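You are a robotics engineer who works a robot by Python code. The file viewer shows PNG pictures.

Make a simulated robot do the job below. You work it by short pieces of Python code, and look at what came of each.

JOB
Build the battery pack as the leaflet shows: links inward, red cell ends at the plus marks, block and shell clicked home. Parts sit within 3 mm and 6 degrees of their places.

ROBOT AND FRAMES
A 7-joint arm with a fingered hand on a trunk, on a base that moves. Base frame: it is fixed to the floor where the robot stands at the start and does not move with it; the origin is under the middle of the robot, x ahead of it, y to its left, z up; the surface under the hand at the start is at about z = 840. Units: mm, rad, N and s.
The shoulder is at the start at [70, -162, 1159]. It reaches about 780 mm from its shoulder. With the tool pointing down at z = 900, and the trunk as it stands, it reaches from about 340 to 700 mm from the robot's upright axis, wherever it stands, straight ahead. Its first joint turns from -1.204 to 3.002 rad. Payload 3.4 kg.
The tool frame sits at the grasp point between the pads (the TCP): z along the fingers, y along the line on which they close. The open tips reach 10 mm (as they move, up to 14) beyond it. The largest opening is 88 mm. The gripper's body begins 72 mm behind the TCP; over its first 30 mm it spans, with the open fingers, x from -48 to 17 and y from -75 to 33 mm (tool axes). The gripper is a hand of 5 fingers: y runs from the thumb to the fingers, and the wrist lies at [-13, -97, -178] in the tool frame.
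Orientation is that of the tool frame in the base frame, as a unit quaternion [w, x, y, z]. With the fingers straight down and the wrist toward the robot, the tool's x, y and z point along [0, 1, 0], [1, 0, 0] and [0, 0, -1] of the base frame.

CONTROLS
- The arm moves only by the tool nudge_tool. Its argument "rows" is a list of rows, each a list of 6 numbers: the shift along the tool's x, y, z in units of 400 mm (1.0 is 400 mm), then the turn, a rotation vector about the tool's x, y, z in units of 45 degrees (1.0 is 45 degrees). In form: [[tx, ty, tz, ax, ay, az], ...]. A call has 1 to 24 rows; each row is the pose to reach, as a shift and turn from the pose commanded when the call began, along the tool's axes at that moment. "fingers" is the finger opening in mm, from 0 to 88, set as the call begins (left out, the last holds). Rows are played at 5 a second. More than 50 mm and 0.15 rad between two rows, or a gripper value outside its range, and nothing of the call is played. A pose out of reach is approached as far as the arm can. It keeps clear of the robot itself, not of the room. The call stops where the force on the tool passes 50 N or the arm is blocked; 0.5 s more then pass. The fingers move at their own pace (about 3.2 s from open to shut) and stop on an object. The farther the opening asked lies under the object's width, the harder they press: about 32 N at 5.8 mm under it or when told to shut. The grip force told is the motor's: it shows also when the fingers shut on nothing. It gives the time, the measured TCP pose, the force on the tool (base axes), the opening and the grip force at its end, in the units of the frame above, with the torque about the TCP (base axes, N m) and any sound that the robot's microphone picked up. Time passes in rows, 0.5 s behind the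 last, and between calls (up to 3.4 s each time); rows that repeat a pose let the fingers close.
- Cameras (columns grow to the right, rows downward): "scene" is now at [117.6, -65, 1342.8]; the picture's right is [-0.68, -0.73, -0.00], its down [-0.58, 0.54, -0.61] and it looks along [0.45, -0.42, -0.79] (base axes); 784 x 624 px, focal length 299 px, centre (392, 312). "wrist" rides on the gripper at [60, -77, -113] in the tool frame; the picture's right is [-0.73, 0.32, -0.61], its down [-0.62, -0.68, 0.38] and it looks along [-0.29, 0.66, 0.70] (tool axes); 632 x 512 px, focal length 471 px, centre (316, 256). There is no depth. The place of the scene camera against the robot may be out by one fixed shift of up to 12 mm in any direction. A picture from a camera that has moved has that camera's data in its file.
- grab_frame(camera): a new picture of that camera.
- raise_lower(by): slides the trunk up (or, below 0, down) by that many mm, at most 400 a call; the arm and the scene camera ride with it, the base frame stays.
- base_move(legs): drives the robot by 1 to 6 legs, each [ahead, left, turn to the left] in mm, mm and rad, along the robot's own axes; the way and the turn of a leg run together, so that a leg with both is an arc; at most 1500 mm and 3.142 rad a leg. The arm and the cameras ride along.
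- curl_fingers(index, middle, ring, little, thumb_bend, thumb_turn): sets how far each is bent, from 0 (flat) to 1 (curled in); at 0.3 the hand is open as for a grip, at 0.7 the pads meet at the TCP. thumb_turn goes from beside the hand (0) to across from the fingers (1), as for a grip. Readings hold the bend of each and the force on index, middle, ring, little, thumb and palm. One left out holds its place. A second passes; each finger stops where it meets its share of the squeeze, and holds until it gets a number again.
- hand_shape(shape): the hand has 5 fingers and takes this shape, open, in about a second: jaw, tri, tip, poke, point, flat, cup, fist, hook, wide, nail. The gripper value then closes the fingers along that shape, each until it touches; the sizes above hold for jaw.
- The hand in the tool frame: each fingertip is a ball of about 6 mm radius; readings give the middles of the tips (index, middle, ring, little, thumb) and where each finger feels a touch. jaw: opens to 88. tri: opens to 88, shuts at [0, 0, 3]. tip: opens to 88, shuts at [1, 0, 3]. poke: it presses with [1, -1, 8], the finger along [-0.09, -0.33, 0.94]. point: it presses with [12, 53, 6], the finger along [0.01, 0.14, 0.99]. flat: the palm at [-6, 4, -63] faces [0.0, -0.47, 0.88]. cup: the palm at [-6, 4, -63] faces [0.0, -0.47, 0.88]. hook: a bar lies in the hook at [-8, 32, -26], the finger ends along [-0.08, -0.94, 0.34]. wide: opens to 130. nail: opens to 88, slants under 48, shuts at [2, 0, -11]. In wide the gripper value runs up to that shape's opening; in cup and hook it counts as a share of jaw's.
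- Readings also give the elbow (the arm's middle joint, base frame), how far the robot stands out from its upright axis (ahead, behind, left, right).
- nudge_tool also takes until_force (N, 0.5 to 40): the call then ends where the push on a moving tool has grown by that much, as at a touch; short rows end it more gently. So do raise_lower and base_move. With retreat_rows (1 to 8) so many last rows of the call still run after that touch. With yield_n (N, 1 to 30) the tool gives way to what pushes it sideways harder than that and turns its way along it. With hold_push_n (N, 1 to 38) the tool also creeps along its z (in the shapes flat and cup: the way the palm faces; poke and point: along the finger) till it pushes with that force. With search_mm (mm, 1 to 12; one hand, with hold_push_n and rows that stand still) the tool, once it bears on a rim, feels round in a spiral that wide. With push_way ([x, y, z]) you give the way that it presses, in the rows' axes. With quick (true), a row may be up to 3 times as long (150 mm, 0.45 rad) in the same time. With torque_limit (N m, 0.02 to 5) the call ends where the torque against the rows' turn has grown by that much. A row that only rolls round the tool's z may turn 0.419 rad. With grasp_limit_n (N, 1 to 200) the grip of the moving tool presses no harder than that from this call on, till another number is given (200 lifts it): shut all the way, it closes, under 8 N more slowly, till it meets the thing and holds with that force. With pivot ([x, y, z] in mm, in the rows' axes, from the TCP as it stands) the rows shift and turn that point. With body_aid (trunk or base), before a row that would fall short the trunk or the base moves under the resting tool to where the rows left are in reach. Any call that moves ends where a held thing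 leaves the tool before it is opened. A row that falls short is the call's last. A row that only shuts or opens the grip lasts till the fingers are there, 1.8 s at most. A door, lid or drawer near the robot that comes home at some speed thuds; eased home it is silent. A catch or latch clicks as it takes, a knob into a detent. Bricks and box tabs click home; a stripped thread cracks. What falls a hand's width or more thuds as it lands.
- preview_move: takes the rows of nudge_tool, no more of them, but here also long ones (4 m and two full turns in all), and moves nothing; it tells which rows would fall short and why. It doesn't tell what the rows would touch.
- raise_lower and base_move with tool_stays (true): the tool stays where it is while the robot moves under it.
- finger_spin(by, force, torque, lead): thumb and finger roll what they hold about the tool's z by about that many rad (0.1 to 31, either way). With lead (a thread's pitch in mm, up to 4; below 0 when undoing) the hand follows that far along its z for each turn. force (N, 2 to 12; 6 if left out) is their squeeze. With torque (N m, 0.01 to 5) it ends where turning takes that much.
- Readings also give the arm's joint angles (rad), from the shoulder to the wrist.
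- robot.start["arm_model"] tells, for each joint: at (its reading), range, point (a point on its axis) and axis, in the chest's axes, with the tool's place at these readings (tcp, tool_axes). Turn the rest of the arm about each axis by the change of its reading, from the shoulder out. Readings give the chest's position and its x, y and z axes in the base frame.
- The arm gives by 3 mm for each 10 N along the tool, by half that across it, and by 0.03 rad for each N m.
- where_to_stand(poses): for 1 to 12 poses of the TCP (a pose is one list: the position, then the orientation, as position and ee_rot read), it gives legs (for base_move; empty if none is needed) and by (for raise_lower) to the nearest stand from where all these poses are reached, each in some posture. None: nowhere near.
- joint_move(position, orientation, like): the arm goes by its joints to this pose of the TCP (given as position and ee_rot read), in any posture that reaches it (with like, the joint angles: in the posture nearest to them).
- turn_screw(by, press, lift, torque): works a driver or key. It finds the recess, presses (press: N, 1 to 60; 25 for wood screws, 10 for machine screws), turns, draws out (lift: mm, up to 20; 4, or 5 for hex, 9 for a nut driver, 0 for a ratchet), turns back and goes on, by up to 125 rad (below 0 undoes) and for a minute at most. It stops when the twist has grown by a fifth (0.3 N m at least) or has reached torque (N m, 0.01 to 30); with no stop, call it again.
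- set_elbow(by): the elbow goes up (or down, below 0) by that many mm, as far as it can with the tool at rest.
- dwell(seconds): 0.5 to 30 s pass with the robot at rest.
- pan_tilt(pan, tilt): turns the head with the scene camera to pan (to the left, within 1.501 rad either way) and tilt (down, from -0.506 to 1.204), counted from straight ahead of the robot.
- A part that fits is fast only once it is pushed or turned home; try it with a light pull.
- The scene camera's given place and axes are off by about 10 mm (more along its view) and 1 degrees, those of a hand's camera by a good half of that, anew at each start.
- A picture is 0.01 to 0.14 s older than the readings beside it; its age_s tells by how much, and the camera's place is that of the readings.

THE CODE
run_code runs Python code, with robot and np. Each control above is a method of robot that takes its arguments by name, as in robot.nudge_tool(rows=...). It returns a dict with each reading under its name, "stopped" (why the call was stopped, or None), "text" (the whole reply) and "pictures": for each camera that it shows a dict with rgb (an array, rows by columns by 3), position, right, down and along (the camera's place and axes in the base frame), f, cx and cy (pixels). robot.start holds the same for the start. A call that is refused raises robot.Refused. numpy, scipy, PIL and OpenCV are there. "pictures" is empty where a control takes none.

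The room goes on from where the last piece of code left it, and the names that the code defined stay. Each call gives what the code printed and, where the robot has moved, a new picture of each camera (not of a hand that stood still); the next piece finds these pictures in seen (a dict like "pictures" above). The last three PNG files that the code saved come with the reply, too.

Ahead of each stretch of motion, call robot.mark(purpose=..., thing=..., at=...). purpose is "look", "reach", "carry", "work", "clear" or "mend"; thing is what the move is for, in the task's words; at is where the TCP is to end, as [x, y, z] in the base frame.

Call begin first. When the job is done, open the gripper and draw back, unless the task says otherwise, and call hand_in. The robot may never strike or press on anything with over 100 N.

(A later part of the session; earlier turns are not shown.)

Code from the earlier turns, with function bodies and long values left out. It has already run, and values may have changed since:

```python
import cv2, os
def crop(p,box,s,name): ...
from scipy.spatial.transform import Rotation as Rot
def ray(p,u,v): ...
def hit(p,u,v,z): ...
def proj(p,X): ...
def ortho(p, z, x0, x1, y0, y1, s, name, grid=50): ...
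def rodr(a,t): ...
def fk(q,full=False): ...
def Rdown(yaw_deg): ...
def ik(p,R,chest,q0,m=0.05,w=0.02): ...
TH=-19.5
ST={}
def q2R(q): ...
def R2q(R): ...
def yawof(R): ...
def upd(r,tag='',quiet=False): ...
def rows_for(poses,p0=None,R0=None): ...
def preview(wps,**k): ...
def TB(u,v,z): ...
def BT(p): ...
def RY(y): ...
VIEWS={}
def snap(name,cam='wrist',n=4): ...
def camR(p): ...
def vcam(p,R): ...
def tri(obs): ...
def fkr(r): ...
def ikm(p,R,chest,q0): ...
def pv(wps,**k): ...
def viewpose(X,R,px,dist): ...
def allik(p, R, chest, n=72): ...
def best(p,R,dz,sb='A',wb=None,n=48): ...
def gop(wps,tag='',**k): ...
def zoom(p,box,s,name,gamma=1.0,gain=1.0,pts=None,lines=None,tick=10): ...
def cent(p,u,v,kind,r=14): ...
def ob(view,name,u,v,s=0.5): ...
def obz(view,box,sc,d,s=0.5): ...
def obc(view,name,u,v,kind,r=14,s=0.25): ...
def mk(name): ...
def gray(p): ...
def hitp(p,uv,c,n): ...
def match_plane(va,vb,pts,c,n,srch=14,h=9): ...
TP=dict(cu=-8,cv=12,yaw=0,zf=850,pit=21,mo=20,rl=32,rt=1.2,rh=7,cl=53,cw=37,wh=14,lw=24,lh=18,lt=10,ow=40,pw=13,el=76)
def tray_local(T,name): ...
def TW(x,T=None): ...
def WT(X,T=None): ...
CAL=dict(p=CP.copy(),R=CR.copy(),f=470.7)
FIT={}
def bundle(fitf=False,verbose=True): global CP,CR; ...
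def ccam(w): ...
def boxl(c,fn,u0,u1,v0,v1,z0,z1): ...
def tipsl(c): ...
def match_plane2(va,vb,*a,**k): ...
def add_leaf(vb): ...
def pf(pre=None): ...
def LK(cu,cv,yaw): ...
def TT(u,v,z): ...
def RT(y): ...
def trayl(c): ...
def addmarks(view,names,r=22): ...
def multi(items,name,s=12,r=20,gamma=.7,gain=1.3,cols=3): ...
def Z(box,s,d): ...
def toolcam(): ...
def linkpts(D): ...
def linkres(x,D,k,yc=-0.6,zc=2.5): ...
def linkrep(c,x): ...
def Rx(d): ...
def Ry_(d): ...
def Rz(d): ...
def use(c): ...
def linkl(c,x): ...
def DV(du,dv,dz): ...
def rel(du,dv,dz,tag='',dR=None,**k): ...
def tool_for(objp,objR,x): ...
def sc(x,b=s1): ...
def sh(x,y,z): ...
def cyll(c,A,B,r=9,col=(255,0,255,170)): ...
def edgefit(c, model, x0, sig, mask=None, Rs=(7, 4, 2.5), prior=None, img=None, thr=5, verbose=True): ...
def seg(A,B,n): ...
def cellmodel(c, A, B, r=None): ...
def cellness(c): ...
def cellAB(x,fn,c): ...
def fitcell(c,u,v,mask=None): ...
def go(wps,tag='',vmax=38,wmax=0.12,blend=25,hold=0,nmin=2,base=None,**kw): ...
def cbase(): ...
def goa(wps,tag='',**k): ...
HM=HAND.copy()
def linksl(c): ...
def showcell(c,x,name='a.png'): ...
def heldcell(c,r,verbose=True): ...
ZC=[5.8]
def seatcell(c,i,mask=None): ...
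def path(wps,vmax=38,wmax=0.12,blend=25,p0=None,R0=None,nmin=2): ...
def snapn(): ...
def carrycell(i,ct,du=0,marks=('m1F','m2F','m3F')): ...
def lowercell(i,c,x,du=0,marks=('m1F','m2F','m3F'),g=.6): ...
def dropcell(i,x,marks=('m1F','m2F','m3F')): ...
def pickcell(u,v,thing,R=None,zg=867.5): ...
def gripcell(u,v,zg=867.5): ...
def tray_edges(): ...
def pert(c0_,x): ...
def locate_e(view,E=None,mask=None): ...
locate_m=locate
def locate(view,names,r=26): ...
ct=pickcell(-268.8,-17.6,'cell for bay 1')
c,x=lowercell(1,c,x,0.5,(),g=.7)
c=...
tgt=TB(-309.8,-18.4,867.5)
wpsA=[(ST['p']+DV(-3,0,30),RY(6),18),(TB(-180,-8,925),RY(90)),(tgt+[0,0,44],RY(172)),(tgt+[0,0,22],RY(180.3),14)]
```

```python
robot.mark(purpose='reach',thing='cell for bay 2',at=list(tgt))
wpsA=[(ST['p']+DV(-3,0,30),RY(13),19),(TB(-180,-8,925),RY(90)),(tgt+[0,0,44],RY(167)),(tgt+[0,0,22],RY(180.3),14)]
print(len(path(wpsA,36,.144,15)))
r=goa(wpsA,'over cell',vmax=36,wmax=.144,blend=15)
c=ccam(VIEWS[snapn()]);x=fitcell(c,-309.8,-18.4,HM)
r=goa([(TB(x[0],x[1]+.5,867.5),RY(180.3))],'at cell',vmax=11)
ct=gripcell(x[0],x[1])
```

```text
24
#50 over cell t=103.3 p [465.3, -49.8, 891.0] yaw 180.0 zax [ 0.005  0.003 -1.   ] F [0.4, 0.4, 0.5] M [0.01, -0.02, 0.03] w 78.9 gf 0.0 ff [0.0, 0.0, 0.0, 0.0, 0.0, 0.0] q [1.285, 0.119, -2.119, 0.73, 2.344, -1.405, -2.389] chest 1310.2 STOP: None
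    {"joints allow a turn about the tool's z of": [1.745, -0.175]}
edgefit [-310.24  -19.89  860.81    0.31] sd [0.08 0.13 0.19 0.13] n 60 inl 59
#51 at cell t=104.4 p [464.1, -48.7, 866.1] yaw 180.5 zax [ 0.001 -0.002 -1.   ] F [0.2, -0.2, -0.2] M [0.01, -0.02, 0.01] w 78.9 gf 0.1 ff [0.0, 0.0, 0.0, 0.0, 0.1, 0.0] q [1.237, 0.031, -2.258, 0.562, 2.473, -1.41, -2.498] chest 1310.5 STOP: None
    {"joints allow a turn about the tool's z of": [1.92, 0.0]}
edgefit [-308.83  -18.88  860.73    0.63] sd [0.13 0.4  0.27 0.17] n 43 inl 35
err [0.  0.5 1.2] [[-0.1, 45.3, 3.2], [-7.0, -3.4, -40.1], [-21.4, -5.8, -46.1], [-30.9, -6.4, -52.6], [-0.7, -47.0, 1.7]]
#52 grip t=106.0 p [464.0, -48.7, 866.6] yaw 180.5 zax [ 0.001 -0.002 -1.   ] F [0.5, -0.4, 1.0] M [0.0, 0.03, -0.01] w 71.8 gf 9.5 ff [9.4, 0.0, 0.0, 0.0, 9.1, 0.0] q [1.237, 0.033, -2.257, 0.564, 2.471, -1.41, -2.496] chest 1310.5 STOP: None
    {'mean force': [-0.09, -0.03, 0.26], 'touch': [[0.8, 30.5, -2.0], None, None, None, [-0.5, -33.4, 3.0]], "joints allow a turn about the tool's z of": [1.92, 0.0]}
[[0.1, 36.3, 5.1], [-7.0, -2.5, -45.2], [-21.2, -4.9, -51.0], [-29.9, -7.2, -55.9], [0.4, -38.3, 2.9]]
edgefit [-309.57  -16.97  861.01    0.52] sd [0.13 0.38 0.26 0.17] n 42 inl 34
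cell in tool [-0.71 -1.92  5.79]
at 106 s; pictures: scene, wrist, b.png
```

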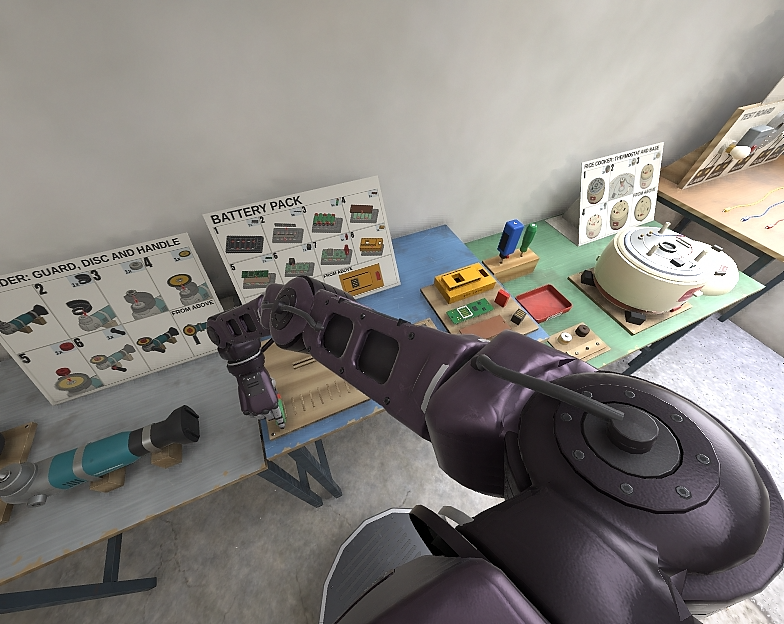

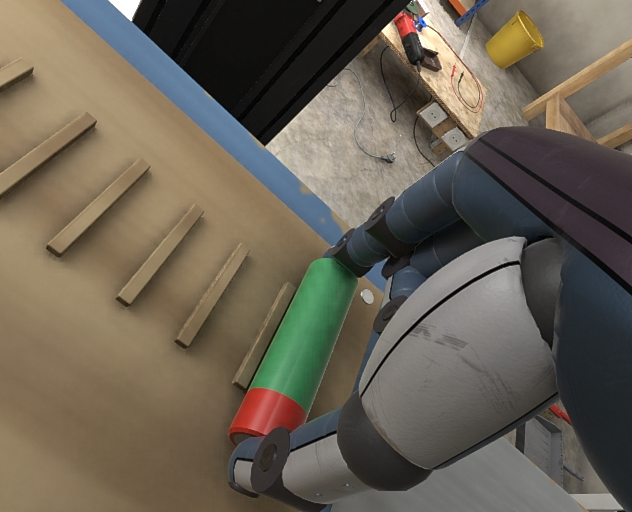

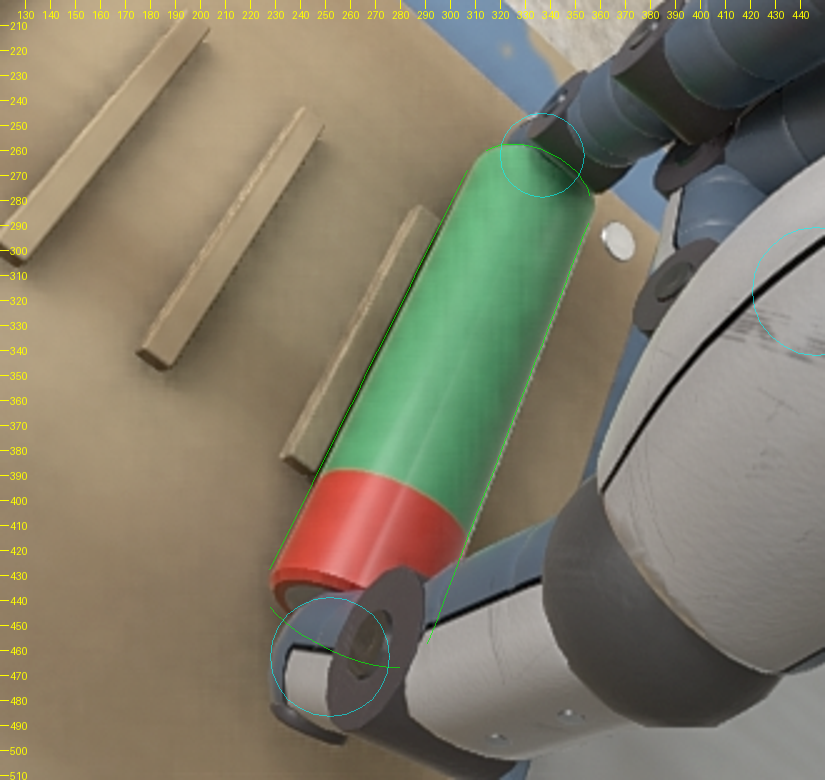

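```python
def heldcell(c,r,verbose=True):
    t=np.array([r['fingertips'][0],r['fingertips'][4]]);m=t.mean(0);ym=t[1,1]+36.85
    x0=np.r_[WT(c['tp']+c['tR']@np.array([m[0],ym,ZC[0]])),(yawof(c['tR'])-TH-TP['yaw']+90)%180-90,0]
    pri=lambda x:[((c['tR'].T@(TT(*x[:3])-c['tp']))[1]-ym)/.3]
    x=edgefit(c,lambda x:cellmodel(c,*cellAB(x,TT,c)),x0,np.array([2,2,.6,3,.6]),mask=HM,img=cellness(c),Rs=(12,6,2.5),thr=15,prior=pri,verbose=verbose)
    print('cell in tool',(c['tR'].T@(TT(*x[:3])-c['tp'])).round(2));return x
robot.mark(purpose='carry',thing='cell into bay 2, red end at the plus',at=list(TT(-21.6,0,29)))
r=gop([(ST['p']+[0,0,14],ST['R'])],'lift',vmax=9);print(r['fingertips'])
assert r['finger forces'][0]>5
p=ST['p']
wps=[(p+DV(12,0,24),RY(166)),(TB(-170,-8,922),RY(90)),(TT(-24,1,57),RT(9)),(TT(-22.2,1.2,38),RT(0))]
print(len(path(wps,30,.142,15)))
r=goa(wps,'cell over bay',vmax=30,wmax=.142,blend=15);print(r['fingertips'])
c=locate(snapn(),());x=heldcell(c,r);showcell(c,x)
```

```text
#53 lift t=107.0 p [463.3, -50.3, 879.9] yaw 180.5 zax [ 0.007 -0.003 -1.   ] F [0.6, 0.4, 0.1] M [0.01, -0.05, -0.01] w 71.5 gf 10.2 ff [8.1, 0.1, 0.0, 0.0, 8.2, 0.0] q [1.293, 0.077, -2.248, 0.689, 2.461, -1.375, -2.445] chest 1310.5 STOP: None
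    {'touch': [[1.2, 31.8, -2.2], None, None, None, [0.3, -32.8, 3.1]], "joints allow a turn about the tool's z of": [1.745, -0.175]}
[[-0.2, 37.6, 4.7], [-6.9, -2.1, -49.1], [-21.1, -4.7, -54.1], [-30.5, -4.8, -58.4], [0.4, -38.3, 2.9]]
24
#54 cell over bay t=113.2 p [400.5, -327.5, 895.9] yaw 0.3 zax [-0.007  0.007 -1.   ] F [0.7, 0.0, 0.1] M [0.02, -0.03, -0.01] w 71.5 gf 9.8 ff [8.0, 0.0, 0.0, 0.1, 8.2, 0.1] q [0.782, 1.285, -1.569, 1.974, 0.215, -0.899, 1.676] chest 1312.1 STOP: None
    {'touch': [[1.0, 32.0, -2.3], None, None, None, [0.3, -33.6, 3.0]], "joints allow a turn about the tool's z of": [1.571, -0.698]}
[[-0.2, 37.6, 4.7], [-6.9, -2.1, -49.1], [-20.9, -4.2, -55.1], [-31.4, -3.9, -58.9], [0.4, -38.3, 2.9]]
edgefit [-0.11 -0.76 -0.36  0.33  0.56 -0.94] sd [0.06 0.06 0.17 1.71 1.71 1.31] n 49 inl 48
tcp [-22.38   2.06  38.81]
edgefit [-21.34   0.67  32.97  -0.25   0.  ] sd [0.16 0.27 0.34 0.3  0.55] n 37 inl 21
cell in tool [-1.06 -1.35  5.84]
at 113 s; pictures: scene, wrist, a.png
```

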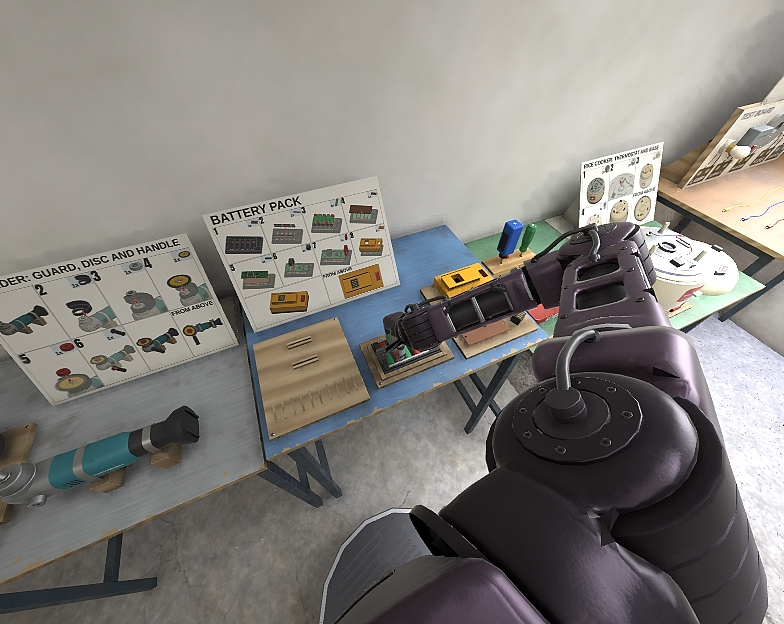

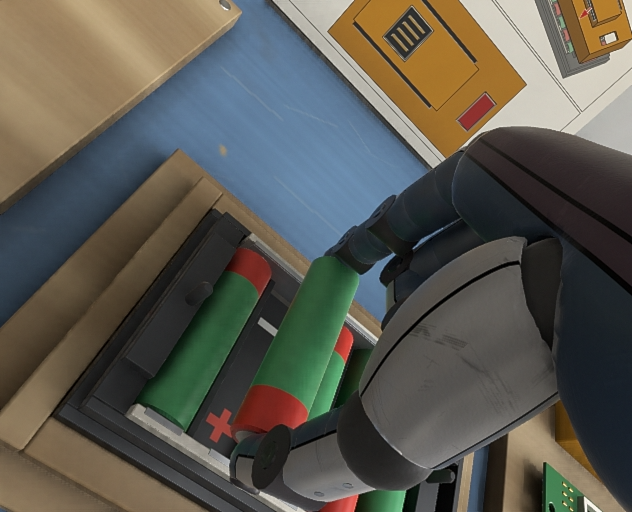

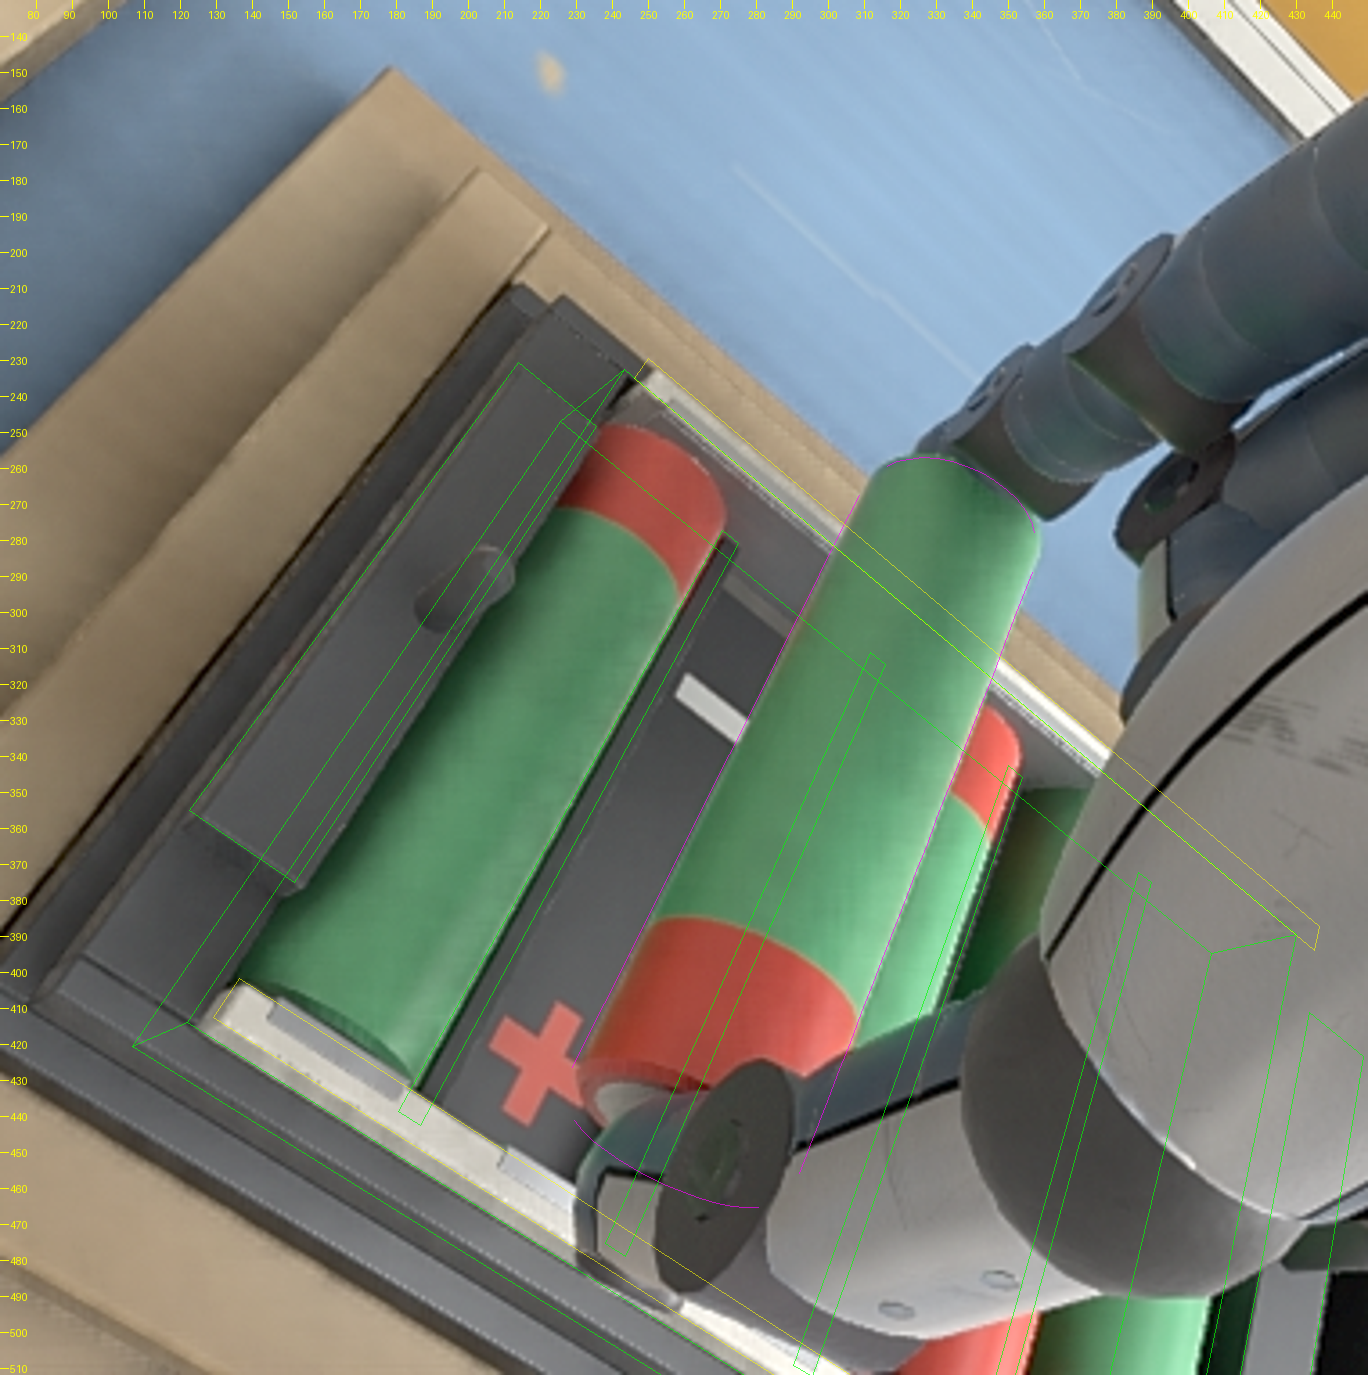

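```python
x[1]=1.9
c,x=lowercell(2,c,x,0,(),g=.7)
if x[2]<24.3 and abs(x[1])<1.6 and abs(x[0]+21.6)<2: c=dropcell(2,x,())
```

```text
#55 in t=115.0 p [398.5, -327.1, 884.8] yaw 0.3 zax [-0.007  0.007 -1.   ] F [-0.4, 0.4, 0.3] M [-0.02, -0.01, -0.03] w 71.4 gf 10.0 ff [8.7, 0.0, 0.0, 0.0, 8.1, 0.0] q [0.803, 1.265, -1.627, 1.948, 0.178, -0.887, 1.721] chest 1311.8 STOP: None
    {'touch': [[1.5, 32.1, -1.4], None, None, None, [-0.3, -33.2, 3.4]], "joints allow a turn about the tool's z of": [0.698, -0.873]}
[[-0.2, 37.6, 4.7], [-6.9, -2.1, -49.1], [-20.9, -4.2, -55.1], [-31.4, -3.9, -58.9], [0.3, -36.8, 2.6]]
edgefit [ 0.37 -0.87 -0.95  1.24  1.68 -1.74] sd [0.08 0.06 0.19 1.69 1.7  1.33] n 51 inl 42
tcp [-21.95   0.19  27.63]
edgefit [-20.79   0.16  21.68  -1.33  -0.06] sd [0.16 0.27 0.37 0.26 0.56] n 33 inl 20
cell in tool [-1.19  0.03  5.95]
#56 release t=117.1 p [398.6, -327.0, 885.0] yaw 0.3 zax [-0.007  0.007 -1.   ] F [0.7, 0.4, 0.4] M [-0.03, 0.02, -0.02] w 78.2 gf 0.1 ff [0.0, 0.0, 0.0, 0.0, 0.0, 0.0] q [0.803, 1.265, -1.627, 1.948, 0.18, -0.887, 1.719] chest 1311.8 STOP: None
    {'mean force': [0.13, -0.03, 0.01], "joints allow a turn about the tool's z of": [0.698, -0.873]}
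edgefit [-0.01 -0.53 -0.46  0.84  0.81 -2.21] sd [0.08 0.06 0.16 1.59 1.7  1.32] n 57 inl 55
tcp [-22.24  -0.2   28.36]
edgefit [-21.28  -0.64   8.14  -1.29   4.46] sd [0.26 0.46 0.7  0.48 1.4 ] n 44 inl 31
at 117 s; pictures: scene, wrist, a.png, b.png
```

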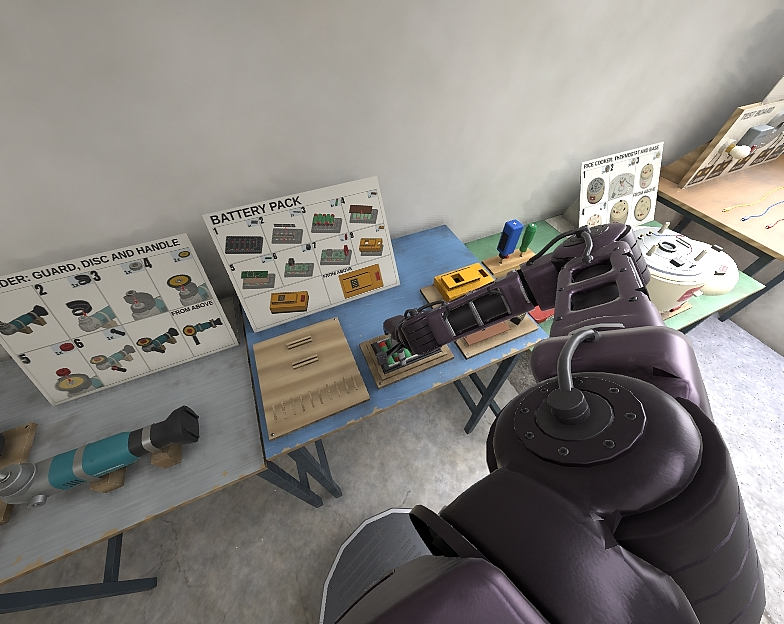

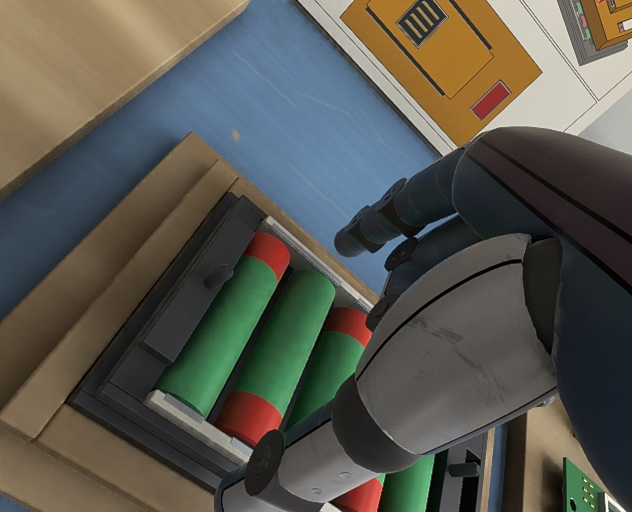

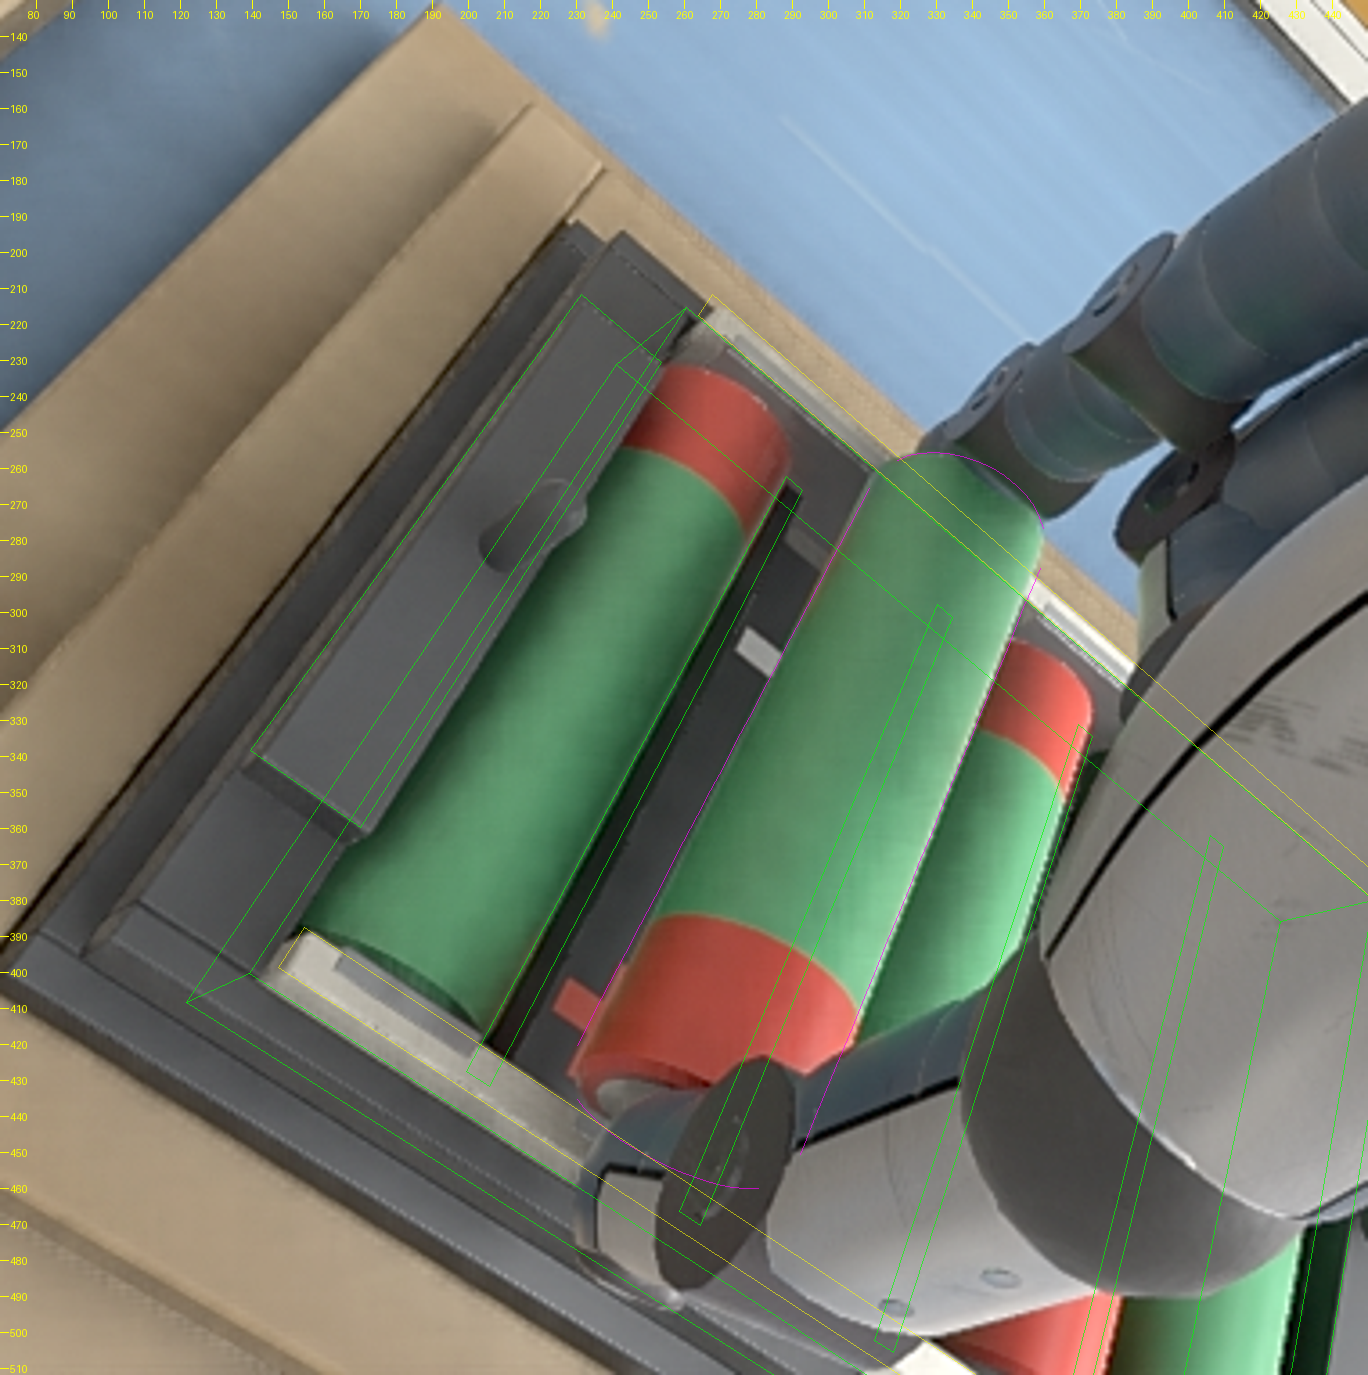

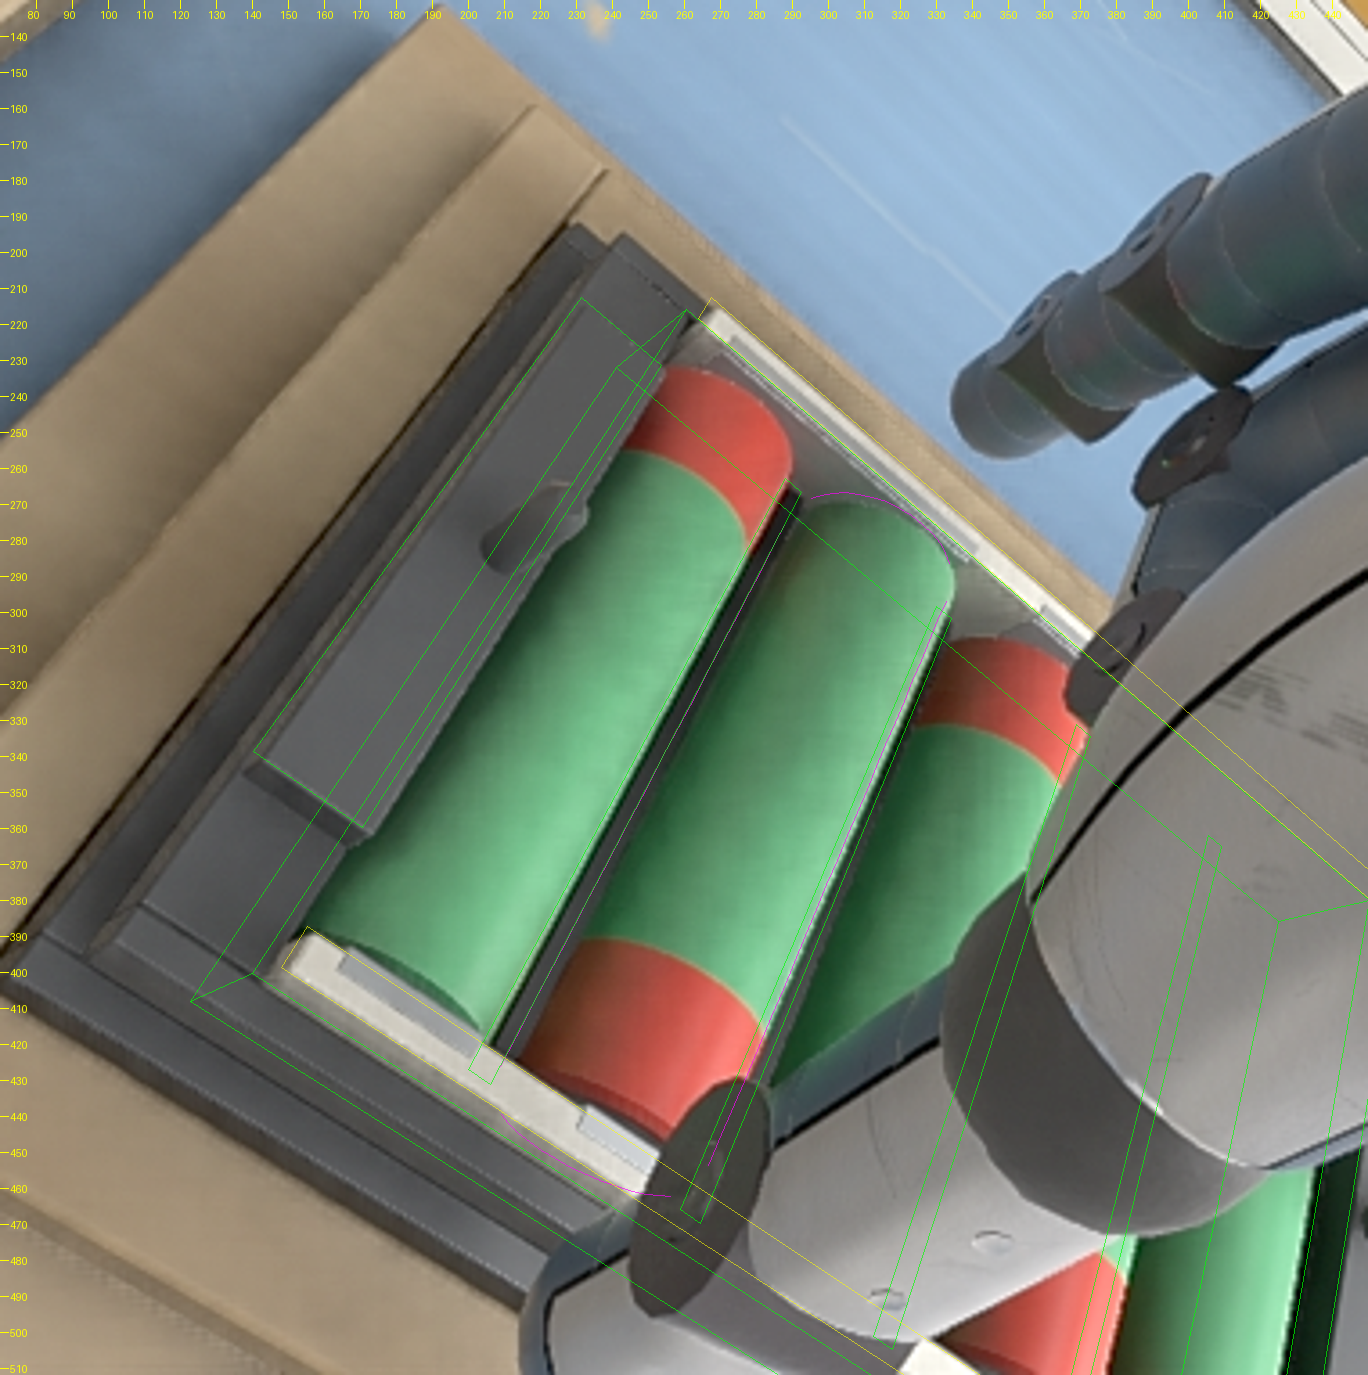

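```python
tgt=TB(222,-24,912)
robot.mark(purpose='reach',thing='insulating sheet',at=list(TB(211,-19,866)))
r=goa([(ST['p']+[0,0,30],RY(0),18),(tgt+DV(-20,0,10),RY(0)),(tgt,RY(0),16)],'over sheet',vmax=34,blend=15)
r=upd(robot.hand_shape(shape='tri'),'tri');print(r['fingertips'])
n=snapn();c=ccam(VIEWS[n]);print(n,BT(c['tp']))
zoom(c,(0,60,632,512),2.3,'a.png',0.8,1.1,lines=[boxl(c,TB,149,272,-44,5,864,864)[0],boxl(c,TB,149,272,25,71,864,864)[0]],tick=20)
s5=snap('s5','scene');zoom(s5,(340,250,560,400),6,'b.png')
```

```text
#57 over sheet t=120.6 p [281.8, -545.8, 915.5] yaw -0.1 zax [ 0.003 -0.005 -1.   ] F [-0.6, -0.4, -0.2] M [-0.02, 0.02, 0.01] w 78.2 gf 0.2 ff [0.0, 0.0, 0.0, 0.1, 0.0, 0.1] q [0.969, 1.71, -1.97, 1.616, -0.443, -0.136, 2.239] chest 1310.5 STOP: None
    {"joints allow a turn about the tool's z of": [2.967, 0.0]}
#58 tri t=121.5 p [282.1, -545.9, 915.6] yaw -0.0 zax [ 0.001 -0.004 -1.   ] F [0.5, 0.2, -0.3] M [-0.02, 0.01, 0.01] w 80.7 gf 0.0 ff [0.0, 0.1, 0.0, 0.0, 0.0, 0.0] q [0.969, 1.71, -1.97, 1.616, -0.443, -0.134, 2.239] chest 1310.5 STOP: None
[[6.9, 49.1, 2.3], [-8.2, 46.2, 2.7], [-20.6, -6.5, -46.1], [-30.7, -6.6, -51.4], [0.3, -50.5, 1.4]]
w47 [219.80982529 -24.04471297 915.34931495]
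at 122 s; pictures: scene, wrist, a.png, b.png
```

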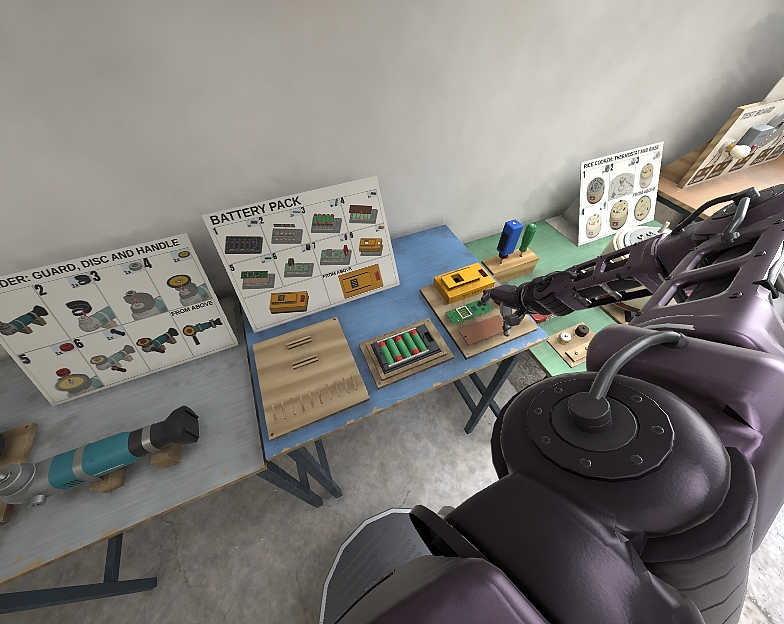

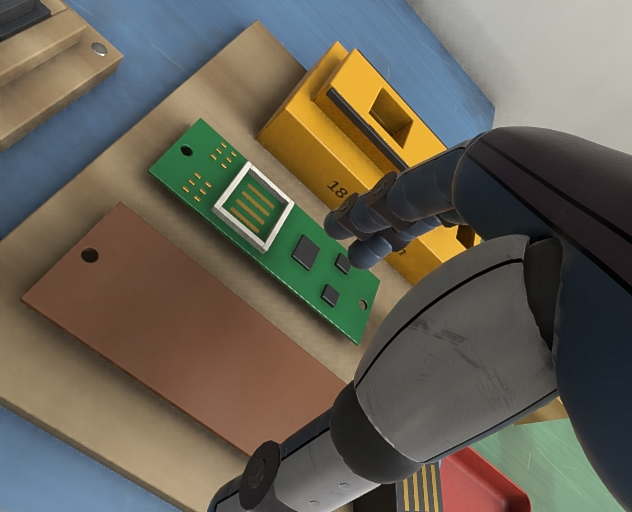

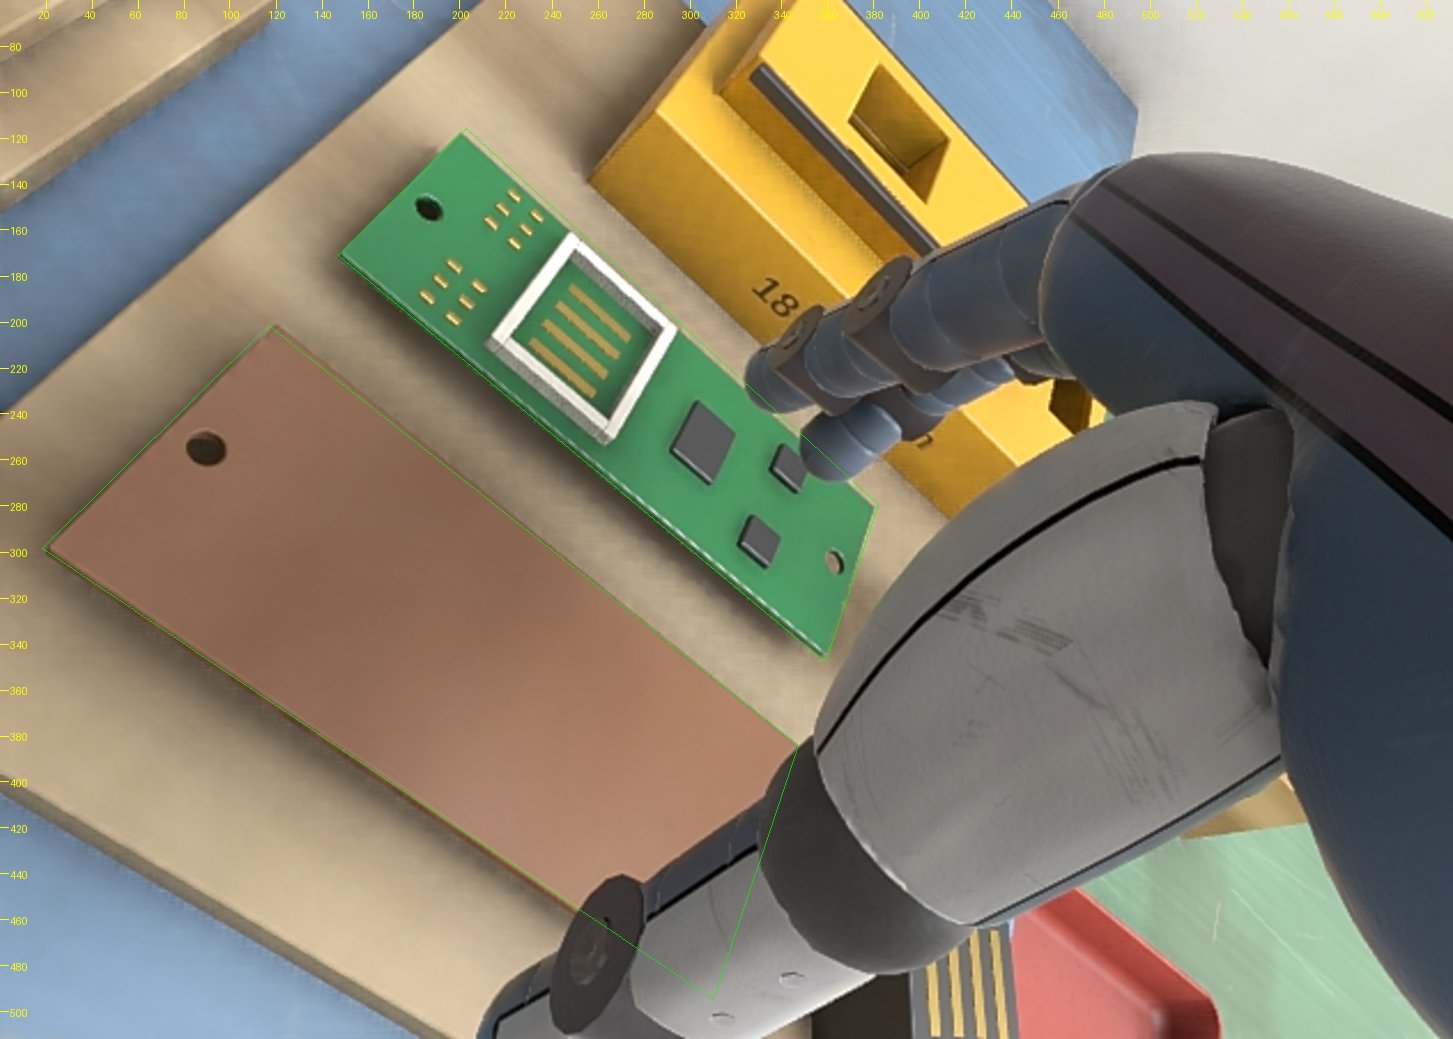

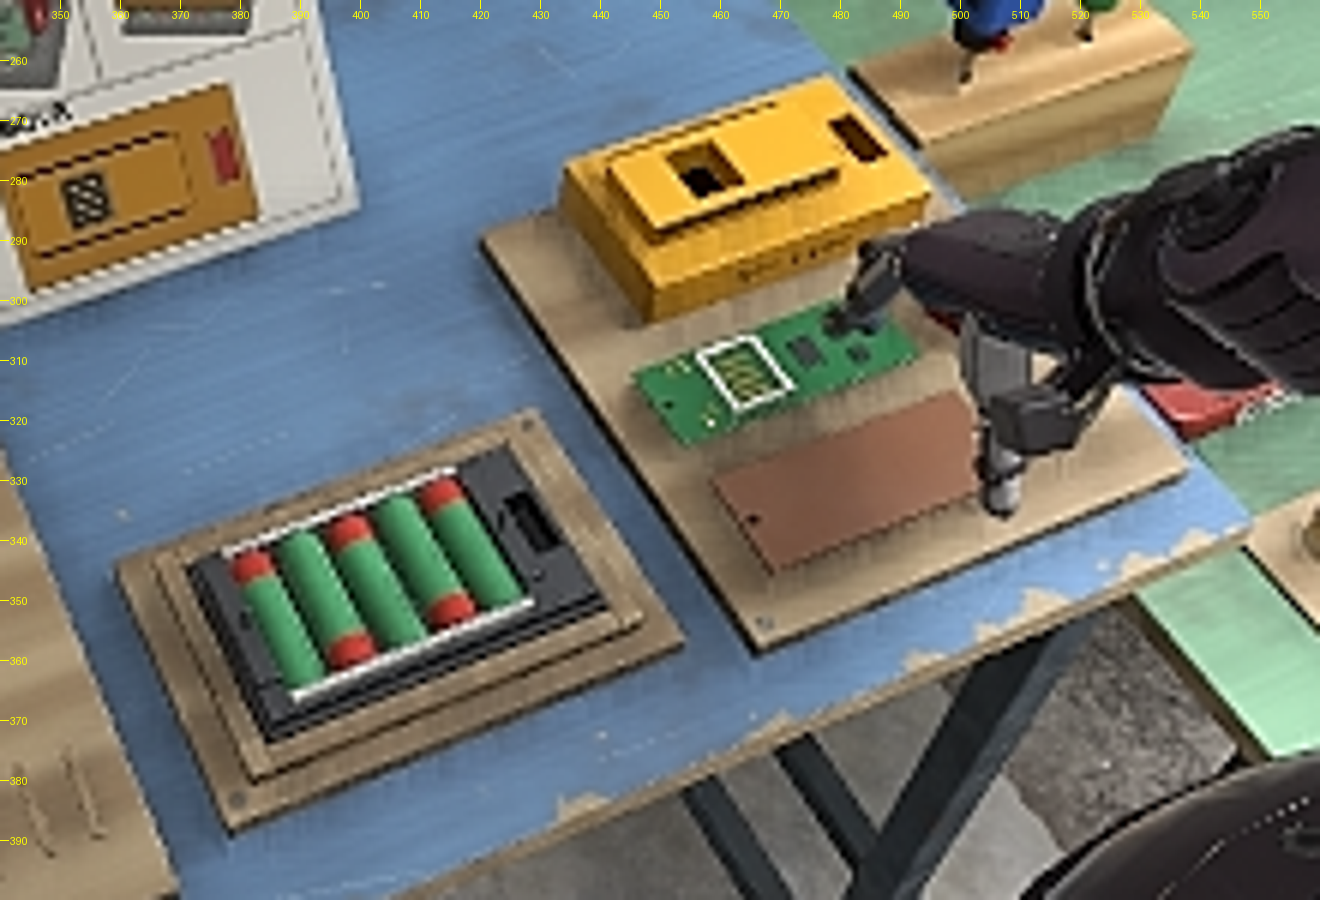

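```python
w47=VIEWS['w47'];FIT['w47']=ccam(w47)
multi([(w47,36,296),(w47,120,214),(w47,90,255),(w47,165,165),(w47,198,135),(w47,368,296),(w47,352,332),(VIEWS['w24'],520,445),(VIEWS['w28'],480,455)],'a.png',11,20,.8,1.1)
zoom(w47,(200,150,310,262),12,'b.png')
```

```text
at 122 s; pictures: a.png, b.png
```

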